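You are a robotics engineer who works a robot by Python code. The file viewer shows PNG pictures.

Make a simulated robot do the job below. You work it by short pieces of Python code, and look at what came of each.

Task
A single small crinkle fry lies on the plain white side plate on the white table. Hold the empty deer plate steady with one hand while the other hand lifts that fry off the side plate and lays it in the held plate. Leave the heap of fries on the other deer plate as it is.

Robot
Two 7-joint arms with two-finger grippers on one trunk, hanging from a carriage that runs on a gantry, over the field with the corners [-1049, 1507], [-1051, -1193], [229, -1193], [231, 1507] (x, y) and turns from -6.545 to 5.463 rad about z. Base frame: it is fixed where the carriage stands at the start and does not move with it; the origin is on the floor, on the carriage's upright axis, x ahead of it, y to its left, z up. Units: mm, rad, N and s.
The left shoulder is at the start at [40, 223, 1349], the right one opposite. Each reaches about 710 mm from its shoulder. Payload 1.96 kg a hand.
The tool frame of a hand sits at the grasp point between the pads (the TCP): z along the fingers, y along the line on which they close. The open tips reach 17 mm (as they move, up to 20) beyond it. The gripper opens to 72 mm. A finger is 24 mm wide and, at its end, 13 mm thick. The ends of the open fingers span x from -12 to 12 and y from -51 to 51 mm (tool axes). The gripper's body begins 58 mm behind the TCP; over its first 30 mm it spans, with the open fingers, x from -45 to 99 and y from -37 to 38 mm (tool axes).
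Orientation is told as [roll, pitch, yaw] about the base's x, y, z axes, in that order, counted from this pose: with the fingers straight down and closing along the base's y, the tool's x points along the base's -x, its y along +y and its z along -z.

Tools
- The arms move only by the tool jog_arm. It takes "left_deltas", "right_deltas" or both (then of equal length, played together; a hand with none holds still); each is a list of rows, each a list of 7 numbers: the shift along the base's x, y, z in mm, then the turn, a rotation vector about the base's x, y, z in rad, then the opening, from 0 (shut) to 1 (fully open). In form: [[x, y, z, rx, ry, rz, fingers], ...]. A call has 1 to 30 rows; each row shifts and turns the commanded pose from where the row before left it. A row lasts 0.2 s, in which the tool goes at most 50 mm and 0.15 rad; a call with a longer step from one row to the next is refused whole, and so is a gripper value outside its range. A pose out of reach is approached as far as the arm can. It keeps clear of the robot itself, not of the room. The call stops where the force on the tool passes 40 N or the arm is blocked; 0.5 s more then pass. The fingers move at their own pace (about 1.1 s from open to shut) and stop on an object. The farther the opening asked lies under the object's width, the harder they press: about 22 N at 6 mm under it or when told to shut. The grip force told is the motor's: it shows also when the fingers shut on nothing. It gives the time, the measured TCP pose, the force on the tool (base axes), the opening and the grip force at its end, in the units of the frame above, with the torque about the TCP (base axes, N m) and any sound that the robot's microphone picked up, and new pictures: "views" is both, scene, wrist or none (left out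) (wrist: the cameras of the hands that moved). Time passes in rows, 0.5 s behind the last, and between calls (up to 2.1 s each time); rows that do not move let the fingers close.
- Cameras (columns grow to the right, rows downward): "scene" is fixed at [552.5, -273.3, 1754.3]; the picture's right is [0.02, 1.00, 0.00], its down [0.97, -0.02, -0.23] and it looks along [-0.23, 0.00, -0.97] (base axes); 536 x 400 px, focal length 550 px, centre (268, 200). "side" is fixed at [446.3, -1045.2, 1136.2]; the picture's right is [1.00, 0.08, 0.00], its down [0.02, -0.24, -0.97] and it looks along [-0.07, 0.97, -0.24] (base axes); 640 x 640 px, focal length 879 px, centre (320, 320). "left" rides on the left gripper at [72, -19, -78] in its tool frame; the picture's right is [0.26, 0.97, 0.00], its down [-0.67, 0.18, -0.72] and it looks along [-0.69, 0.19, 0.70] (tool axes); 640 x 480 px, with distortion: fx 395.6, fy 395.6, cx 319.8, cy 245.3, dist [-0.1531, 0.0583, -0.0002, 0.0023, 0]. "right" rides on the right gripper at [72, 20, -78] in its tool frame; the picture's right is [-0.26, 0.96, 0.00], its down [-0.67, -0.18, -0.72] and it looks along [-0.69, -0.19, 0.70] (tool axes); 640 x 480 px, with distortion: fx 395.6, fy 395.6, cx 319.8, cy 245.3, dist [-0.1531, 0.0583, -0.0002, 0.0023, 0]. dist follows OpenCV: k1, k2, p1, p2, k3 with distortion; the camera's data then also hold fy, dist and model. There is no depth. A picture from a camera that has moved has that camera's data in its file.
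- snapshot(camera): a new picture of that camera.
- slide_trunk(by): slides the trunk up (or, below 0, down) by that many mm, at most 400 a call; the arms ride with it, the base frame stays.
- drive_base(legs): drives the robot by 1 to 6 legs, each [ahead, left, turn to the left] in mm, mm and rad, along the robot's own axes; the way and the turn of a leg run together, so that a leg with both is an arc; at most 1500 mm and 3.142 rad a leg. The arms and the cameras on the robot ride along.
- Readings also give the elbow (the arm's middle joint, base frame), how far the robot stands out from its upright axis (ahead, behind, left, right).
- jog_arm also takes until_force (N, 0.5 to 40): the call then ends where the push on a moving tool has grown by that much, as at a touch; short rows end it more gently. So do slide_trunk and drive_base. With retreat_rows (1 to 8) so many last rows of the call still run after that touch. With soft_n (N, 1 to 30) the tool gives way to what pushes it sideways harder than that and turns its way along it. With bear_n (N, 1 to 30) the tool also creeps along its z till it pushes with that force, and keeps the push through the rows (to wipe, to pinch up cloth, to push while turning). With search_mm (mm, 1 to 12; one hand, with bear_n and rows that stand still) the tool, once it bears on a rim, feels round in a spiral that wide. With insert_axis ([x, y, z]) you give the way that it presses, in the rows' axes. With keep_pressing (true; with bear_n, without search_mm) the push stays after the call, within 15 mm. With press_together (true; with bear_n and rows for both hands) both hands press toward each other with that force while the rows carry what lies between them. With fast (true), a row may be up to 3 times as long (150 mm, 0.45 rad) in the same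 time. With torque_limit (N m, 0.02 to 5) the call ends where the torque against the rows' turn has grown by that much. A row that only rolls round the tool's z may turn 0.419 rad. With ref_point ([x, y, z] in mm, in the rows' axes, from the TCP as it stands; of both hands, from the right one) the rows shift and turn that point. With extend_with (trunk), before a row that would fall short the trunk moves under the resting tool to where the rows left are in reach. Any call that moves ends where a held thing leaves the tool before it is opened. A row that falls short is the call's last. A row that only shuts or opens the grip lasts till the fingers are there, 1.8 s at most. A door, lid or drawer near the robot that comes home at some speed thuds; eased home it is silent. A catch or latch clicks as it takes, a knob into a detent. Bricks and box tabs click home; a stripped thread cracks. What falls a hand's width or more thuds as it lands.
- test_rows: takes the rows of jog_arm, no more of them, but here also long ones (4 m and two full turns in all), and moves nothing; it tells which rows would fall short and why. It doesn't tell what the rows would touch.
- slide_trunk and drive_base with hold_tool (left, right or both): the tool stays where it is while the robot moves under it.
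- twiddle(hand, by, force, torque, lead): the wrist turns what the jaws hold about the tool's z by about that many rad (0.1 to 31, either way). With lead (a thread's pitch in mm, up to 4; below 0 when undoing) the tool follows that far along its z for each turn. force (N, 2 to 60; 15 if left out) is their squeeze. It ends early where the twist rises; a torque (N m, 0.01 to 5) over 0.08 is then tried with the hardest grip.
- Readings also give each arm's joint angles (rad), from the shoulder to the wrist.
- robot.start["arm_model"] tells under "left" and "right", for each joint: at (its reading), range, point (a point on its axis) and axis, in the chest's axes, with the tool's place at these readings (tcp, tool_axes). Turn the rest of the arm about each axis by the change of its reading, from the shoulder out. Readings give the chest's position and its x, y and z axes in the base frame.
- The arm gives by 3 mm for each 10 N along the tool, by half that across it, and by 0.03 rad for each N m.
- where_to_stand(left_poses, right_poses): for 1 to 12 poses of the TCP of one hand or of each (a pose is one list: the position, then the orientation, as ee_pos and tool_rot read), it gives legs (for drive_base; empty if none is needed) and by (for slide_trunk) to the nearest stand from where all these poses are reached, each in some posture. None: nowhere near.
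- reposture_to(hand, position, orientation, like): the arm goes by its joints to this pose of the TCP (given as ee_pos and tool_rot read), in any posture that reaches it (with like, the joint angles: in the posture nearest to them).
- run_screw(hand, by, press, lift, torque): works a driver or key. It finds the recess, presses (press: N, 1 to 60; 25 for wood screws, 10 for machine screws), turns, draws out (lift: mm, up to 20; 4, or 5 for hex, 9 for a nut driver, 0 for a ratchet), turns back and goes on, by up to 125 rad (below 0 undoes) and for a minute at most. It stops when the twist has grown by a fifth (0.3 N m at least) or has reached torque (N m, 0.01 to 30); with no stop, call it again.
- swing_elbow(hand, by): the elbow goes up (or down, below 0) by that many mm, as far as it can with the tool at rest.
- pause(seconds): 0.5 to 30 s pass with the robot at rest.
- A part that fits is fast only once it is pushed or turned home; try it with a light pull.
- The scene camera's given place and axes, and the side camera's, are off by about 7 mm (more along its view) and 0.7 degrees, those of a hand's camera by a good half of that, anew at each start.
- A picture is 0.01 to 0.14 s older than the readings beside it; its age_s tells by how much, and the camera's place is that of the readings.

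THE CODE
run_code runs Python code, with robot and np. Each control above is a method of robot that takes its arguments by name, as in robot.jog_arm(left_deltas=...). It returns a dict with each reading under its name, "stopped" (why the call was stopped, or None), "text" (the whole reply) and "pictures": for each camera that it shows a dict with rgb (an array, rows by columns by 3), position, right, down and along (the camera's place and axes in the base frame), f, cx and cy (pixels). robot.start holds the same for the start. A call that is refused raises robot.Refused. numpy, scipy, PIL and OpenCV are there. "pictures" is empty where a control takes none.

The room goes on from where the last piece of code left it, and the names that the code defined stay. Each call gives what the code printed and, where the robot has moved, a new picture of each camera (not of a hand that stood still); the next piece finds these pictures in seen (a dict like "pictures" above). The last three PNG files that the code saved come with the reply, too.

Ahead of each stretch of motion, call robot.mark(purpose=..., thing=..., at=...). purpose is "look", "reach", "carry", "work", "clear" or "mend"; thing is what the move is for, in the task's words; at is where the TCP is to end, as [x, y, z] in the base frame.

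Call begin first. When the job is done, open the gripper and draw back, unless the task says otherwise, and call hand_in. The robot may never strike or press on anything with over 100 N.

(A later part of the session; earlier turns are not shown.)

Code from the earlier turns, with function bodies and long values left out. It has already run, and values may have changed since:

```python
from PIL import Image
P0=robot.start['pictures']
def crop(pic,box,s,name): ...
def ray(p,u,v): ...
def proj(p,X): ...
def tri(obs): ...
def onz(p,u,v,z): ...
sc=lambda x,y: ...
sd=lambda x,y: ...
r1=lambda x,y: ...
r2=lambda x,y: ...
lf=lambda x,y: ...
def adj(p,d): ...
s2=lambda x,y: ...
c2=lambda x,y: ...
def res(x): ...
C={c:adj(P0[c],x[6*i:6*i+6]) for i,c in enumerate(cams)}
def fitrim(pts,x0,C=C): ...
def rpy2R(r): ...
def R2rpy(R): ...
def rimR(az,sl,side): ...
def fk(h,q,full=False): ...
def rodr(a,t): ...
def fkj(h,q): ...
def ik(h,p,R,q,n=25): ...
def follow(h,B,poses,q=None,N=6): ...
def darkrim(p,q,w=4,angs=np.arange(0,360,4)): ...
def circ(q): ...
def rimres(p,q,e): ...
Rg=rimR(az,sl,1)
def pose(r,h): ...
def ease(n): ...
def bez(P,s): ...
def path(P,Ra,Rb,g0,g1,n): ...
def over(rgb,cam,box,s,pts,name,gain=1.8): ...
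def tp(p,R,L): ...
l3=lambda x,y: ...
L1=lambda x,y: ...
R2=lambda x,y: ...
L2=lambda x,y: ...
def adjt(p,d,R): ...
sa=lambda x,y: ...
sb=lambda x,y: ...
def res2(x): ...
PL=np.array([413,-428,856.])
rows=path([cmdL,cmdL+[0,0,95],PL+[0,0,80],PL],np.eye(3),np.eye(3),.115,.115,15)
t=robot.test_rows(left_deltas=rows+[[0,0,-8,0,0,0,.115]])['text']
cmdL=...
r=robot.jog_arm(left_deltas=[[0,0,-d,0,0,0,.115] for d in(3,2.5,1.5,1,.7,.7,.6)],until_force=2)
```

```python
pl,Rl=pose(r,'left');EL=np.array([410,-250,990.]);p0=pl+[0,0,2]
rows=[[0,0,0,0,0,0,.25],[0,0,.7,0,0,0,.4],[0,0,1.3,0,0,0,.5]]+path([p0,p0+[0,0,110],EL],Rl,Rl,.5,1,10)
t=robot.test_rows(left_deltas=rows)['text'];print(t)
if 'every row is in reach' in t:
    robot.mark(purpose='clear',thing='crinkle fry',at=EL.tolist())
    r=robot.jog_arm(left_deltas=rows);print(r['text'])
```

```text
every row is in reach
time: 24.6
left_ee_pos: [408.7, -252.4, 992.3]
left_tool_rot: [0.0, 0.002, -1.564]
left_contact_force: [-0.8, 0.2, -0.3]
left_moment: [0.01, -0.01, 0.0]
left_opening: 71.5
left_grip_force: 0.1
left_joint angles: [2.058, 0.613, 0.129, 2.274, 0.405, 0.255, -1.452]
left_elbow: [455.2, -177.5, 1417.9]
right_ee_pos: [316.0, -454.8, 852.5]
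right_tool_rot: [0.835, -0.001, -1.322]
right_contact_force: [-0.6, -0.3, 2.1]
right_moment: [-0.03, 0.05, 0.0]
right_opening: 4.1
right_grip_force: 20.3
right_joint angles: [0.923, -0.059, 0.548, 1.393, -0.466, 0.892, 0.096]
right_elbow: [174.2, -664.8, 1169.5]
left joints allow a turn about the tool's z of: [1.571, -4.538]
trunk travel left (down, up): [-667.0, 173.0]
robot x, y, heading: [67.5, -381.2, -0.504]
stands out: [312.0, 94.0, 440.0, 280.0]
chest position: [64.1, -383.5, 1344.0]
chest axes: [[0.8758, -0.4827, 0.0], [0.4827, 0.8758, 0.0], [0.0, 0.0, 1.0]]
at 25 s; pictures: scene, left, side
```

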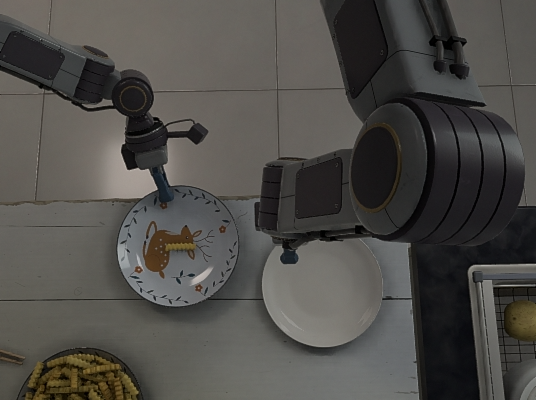

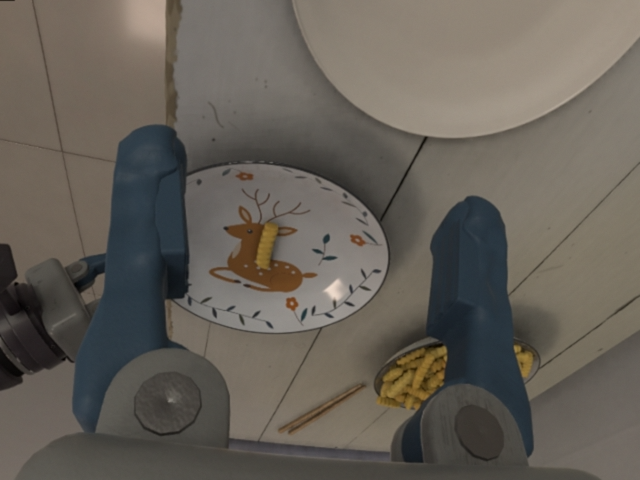

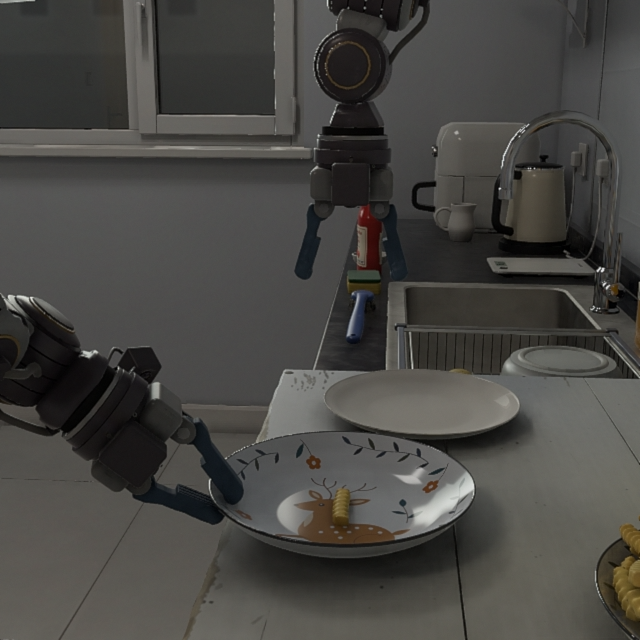

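```python
pr,Rr=pose(r,'right');ER=pr-115*Rg[:,2]+[0,-20,0]
rows=[[0,0,0,0,0,0,.26]]+path([pr,pr-70*Rg[:,2],ER],Rr,Rr,.26,1,8)
for row,g in zip(rows[1:],(.26,.32,.45,.62,.8,1,1,1)): row[6]=g
t=robot.test_rows(right_deltas=rows)['text'];print(t)
if 'every row is in reach' in t:
    robot.mark(purpose='clear',thing='deer plate',at=ER.round(1).tolist())
    r=robot.jog_arm(right_deltas=rows);print(r['text'])
    s=robot.snapshot(camera='scene')['pictures']['scene']['rgb']
    Image.fromarray(np.vstack([P0['scene']['rgb'][170:,:430],s[170:,:430]])).resize((1075,1150),Image.BICUBIC).save('a.png')
```

```text
every row is in reach
time: 27.3
left_ee_pos: [408.9, -252.4, 992.3]
left_tool_rot: [0.0, 0.002, -1.562]
left_contact_force: [0.2, 0.2, 1.1]
left_moment: [0.01, 0.0, 0.01]
left_opening: 71.5
left_grip_force: 0.0
left_joint angles: [2.054, 0.613, 0.129, 2.272, 0.405, 0.257, -1.452]
left_elbow: [453.6, -176.3, 1421.4]
right_ee_pos: [234.7, -495.6, 927.9]
right_tool_rot: [0.835, -0.003, -1.324]
right_contact_force: [0.6, 0.4, -0.1]
right_moment: [-0.02, -0.03, -0.03]
right_opening: 71.5
right_grip_force: 0.0
right_joint angles: [1.119, -0.218, 0.024, 1.911, -1.382, 1.244, -0.29]
right_elbow: [211.6, -652.1, 1210.2]
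right joints allow a turn about the tool's z of: [4.712, -2.967]
trunk travel left (down, up): [-667.0, 173.0]
robot x, y, heading: [67.5, -381.2, -0.504]
stands out: [326.0, 94.0, 440.0, 283.0]
chest position: [64.1, -383.5, 1344.6]
chest axes: [[0.8758, -0.4827, 0.0], [0.4827, 0.8758, 0.0], [0.0, 0.0, 1.0]]
at 27 s; pictures: scene, right, side, a.png
```

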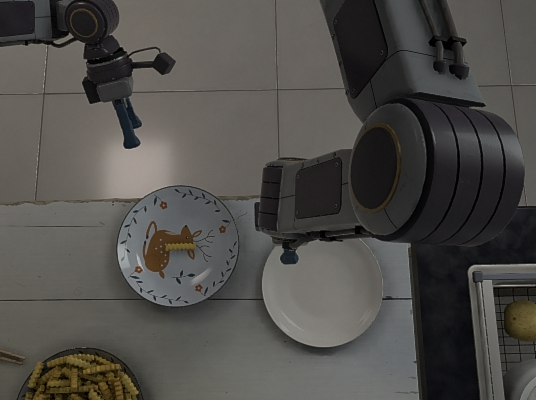

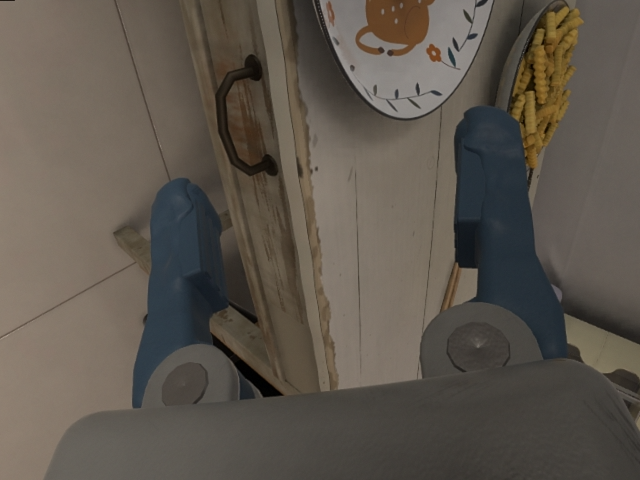

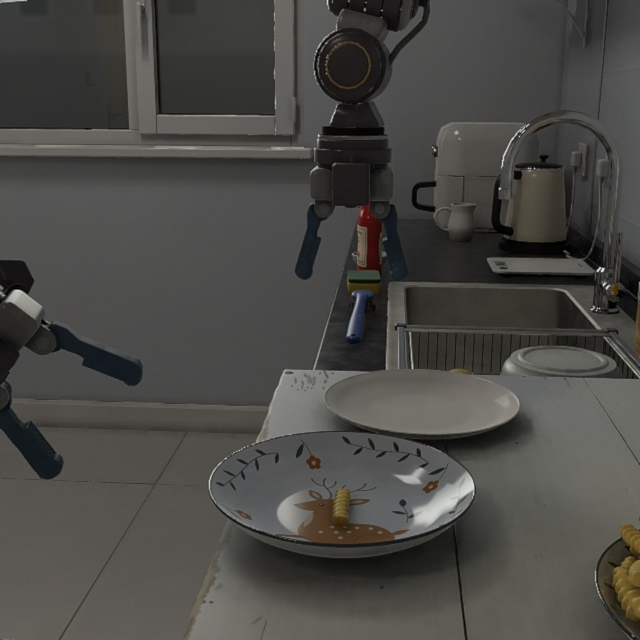

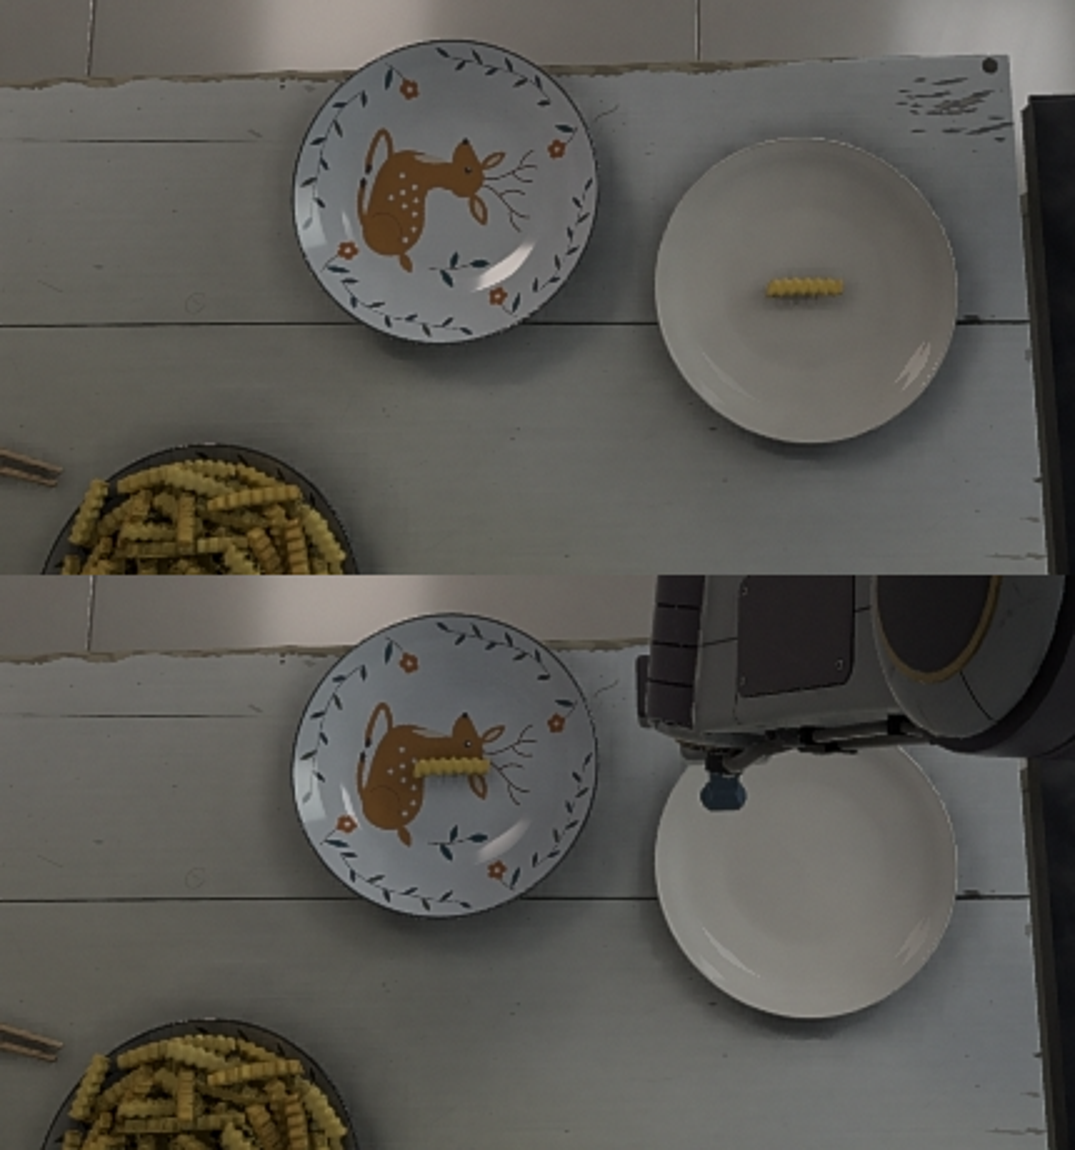

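Request:
hand_in()

```text
Handed in.
```

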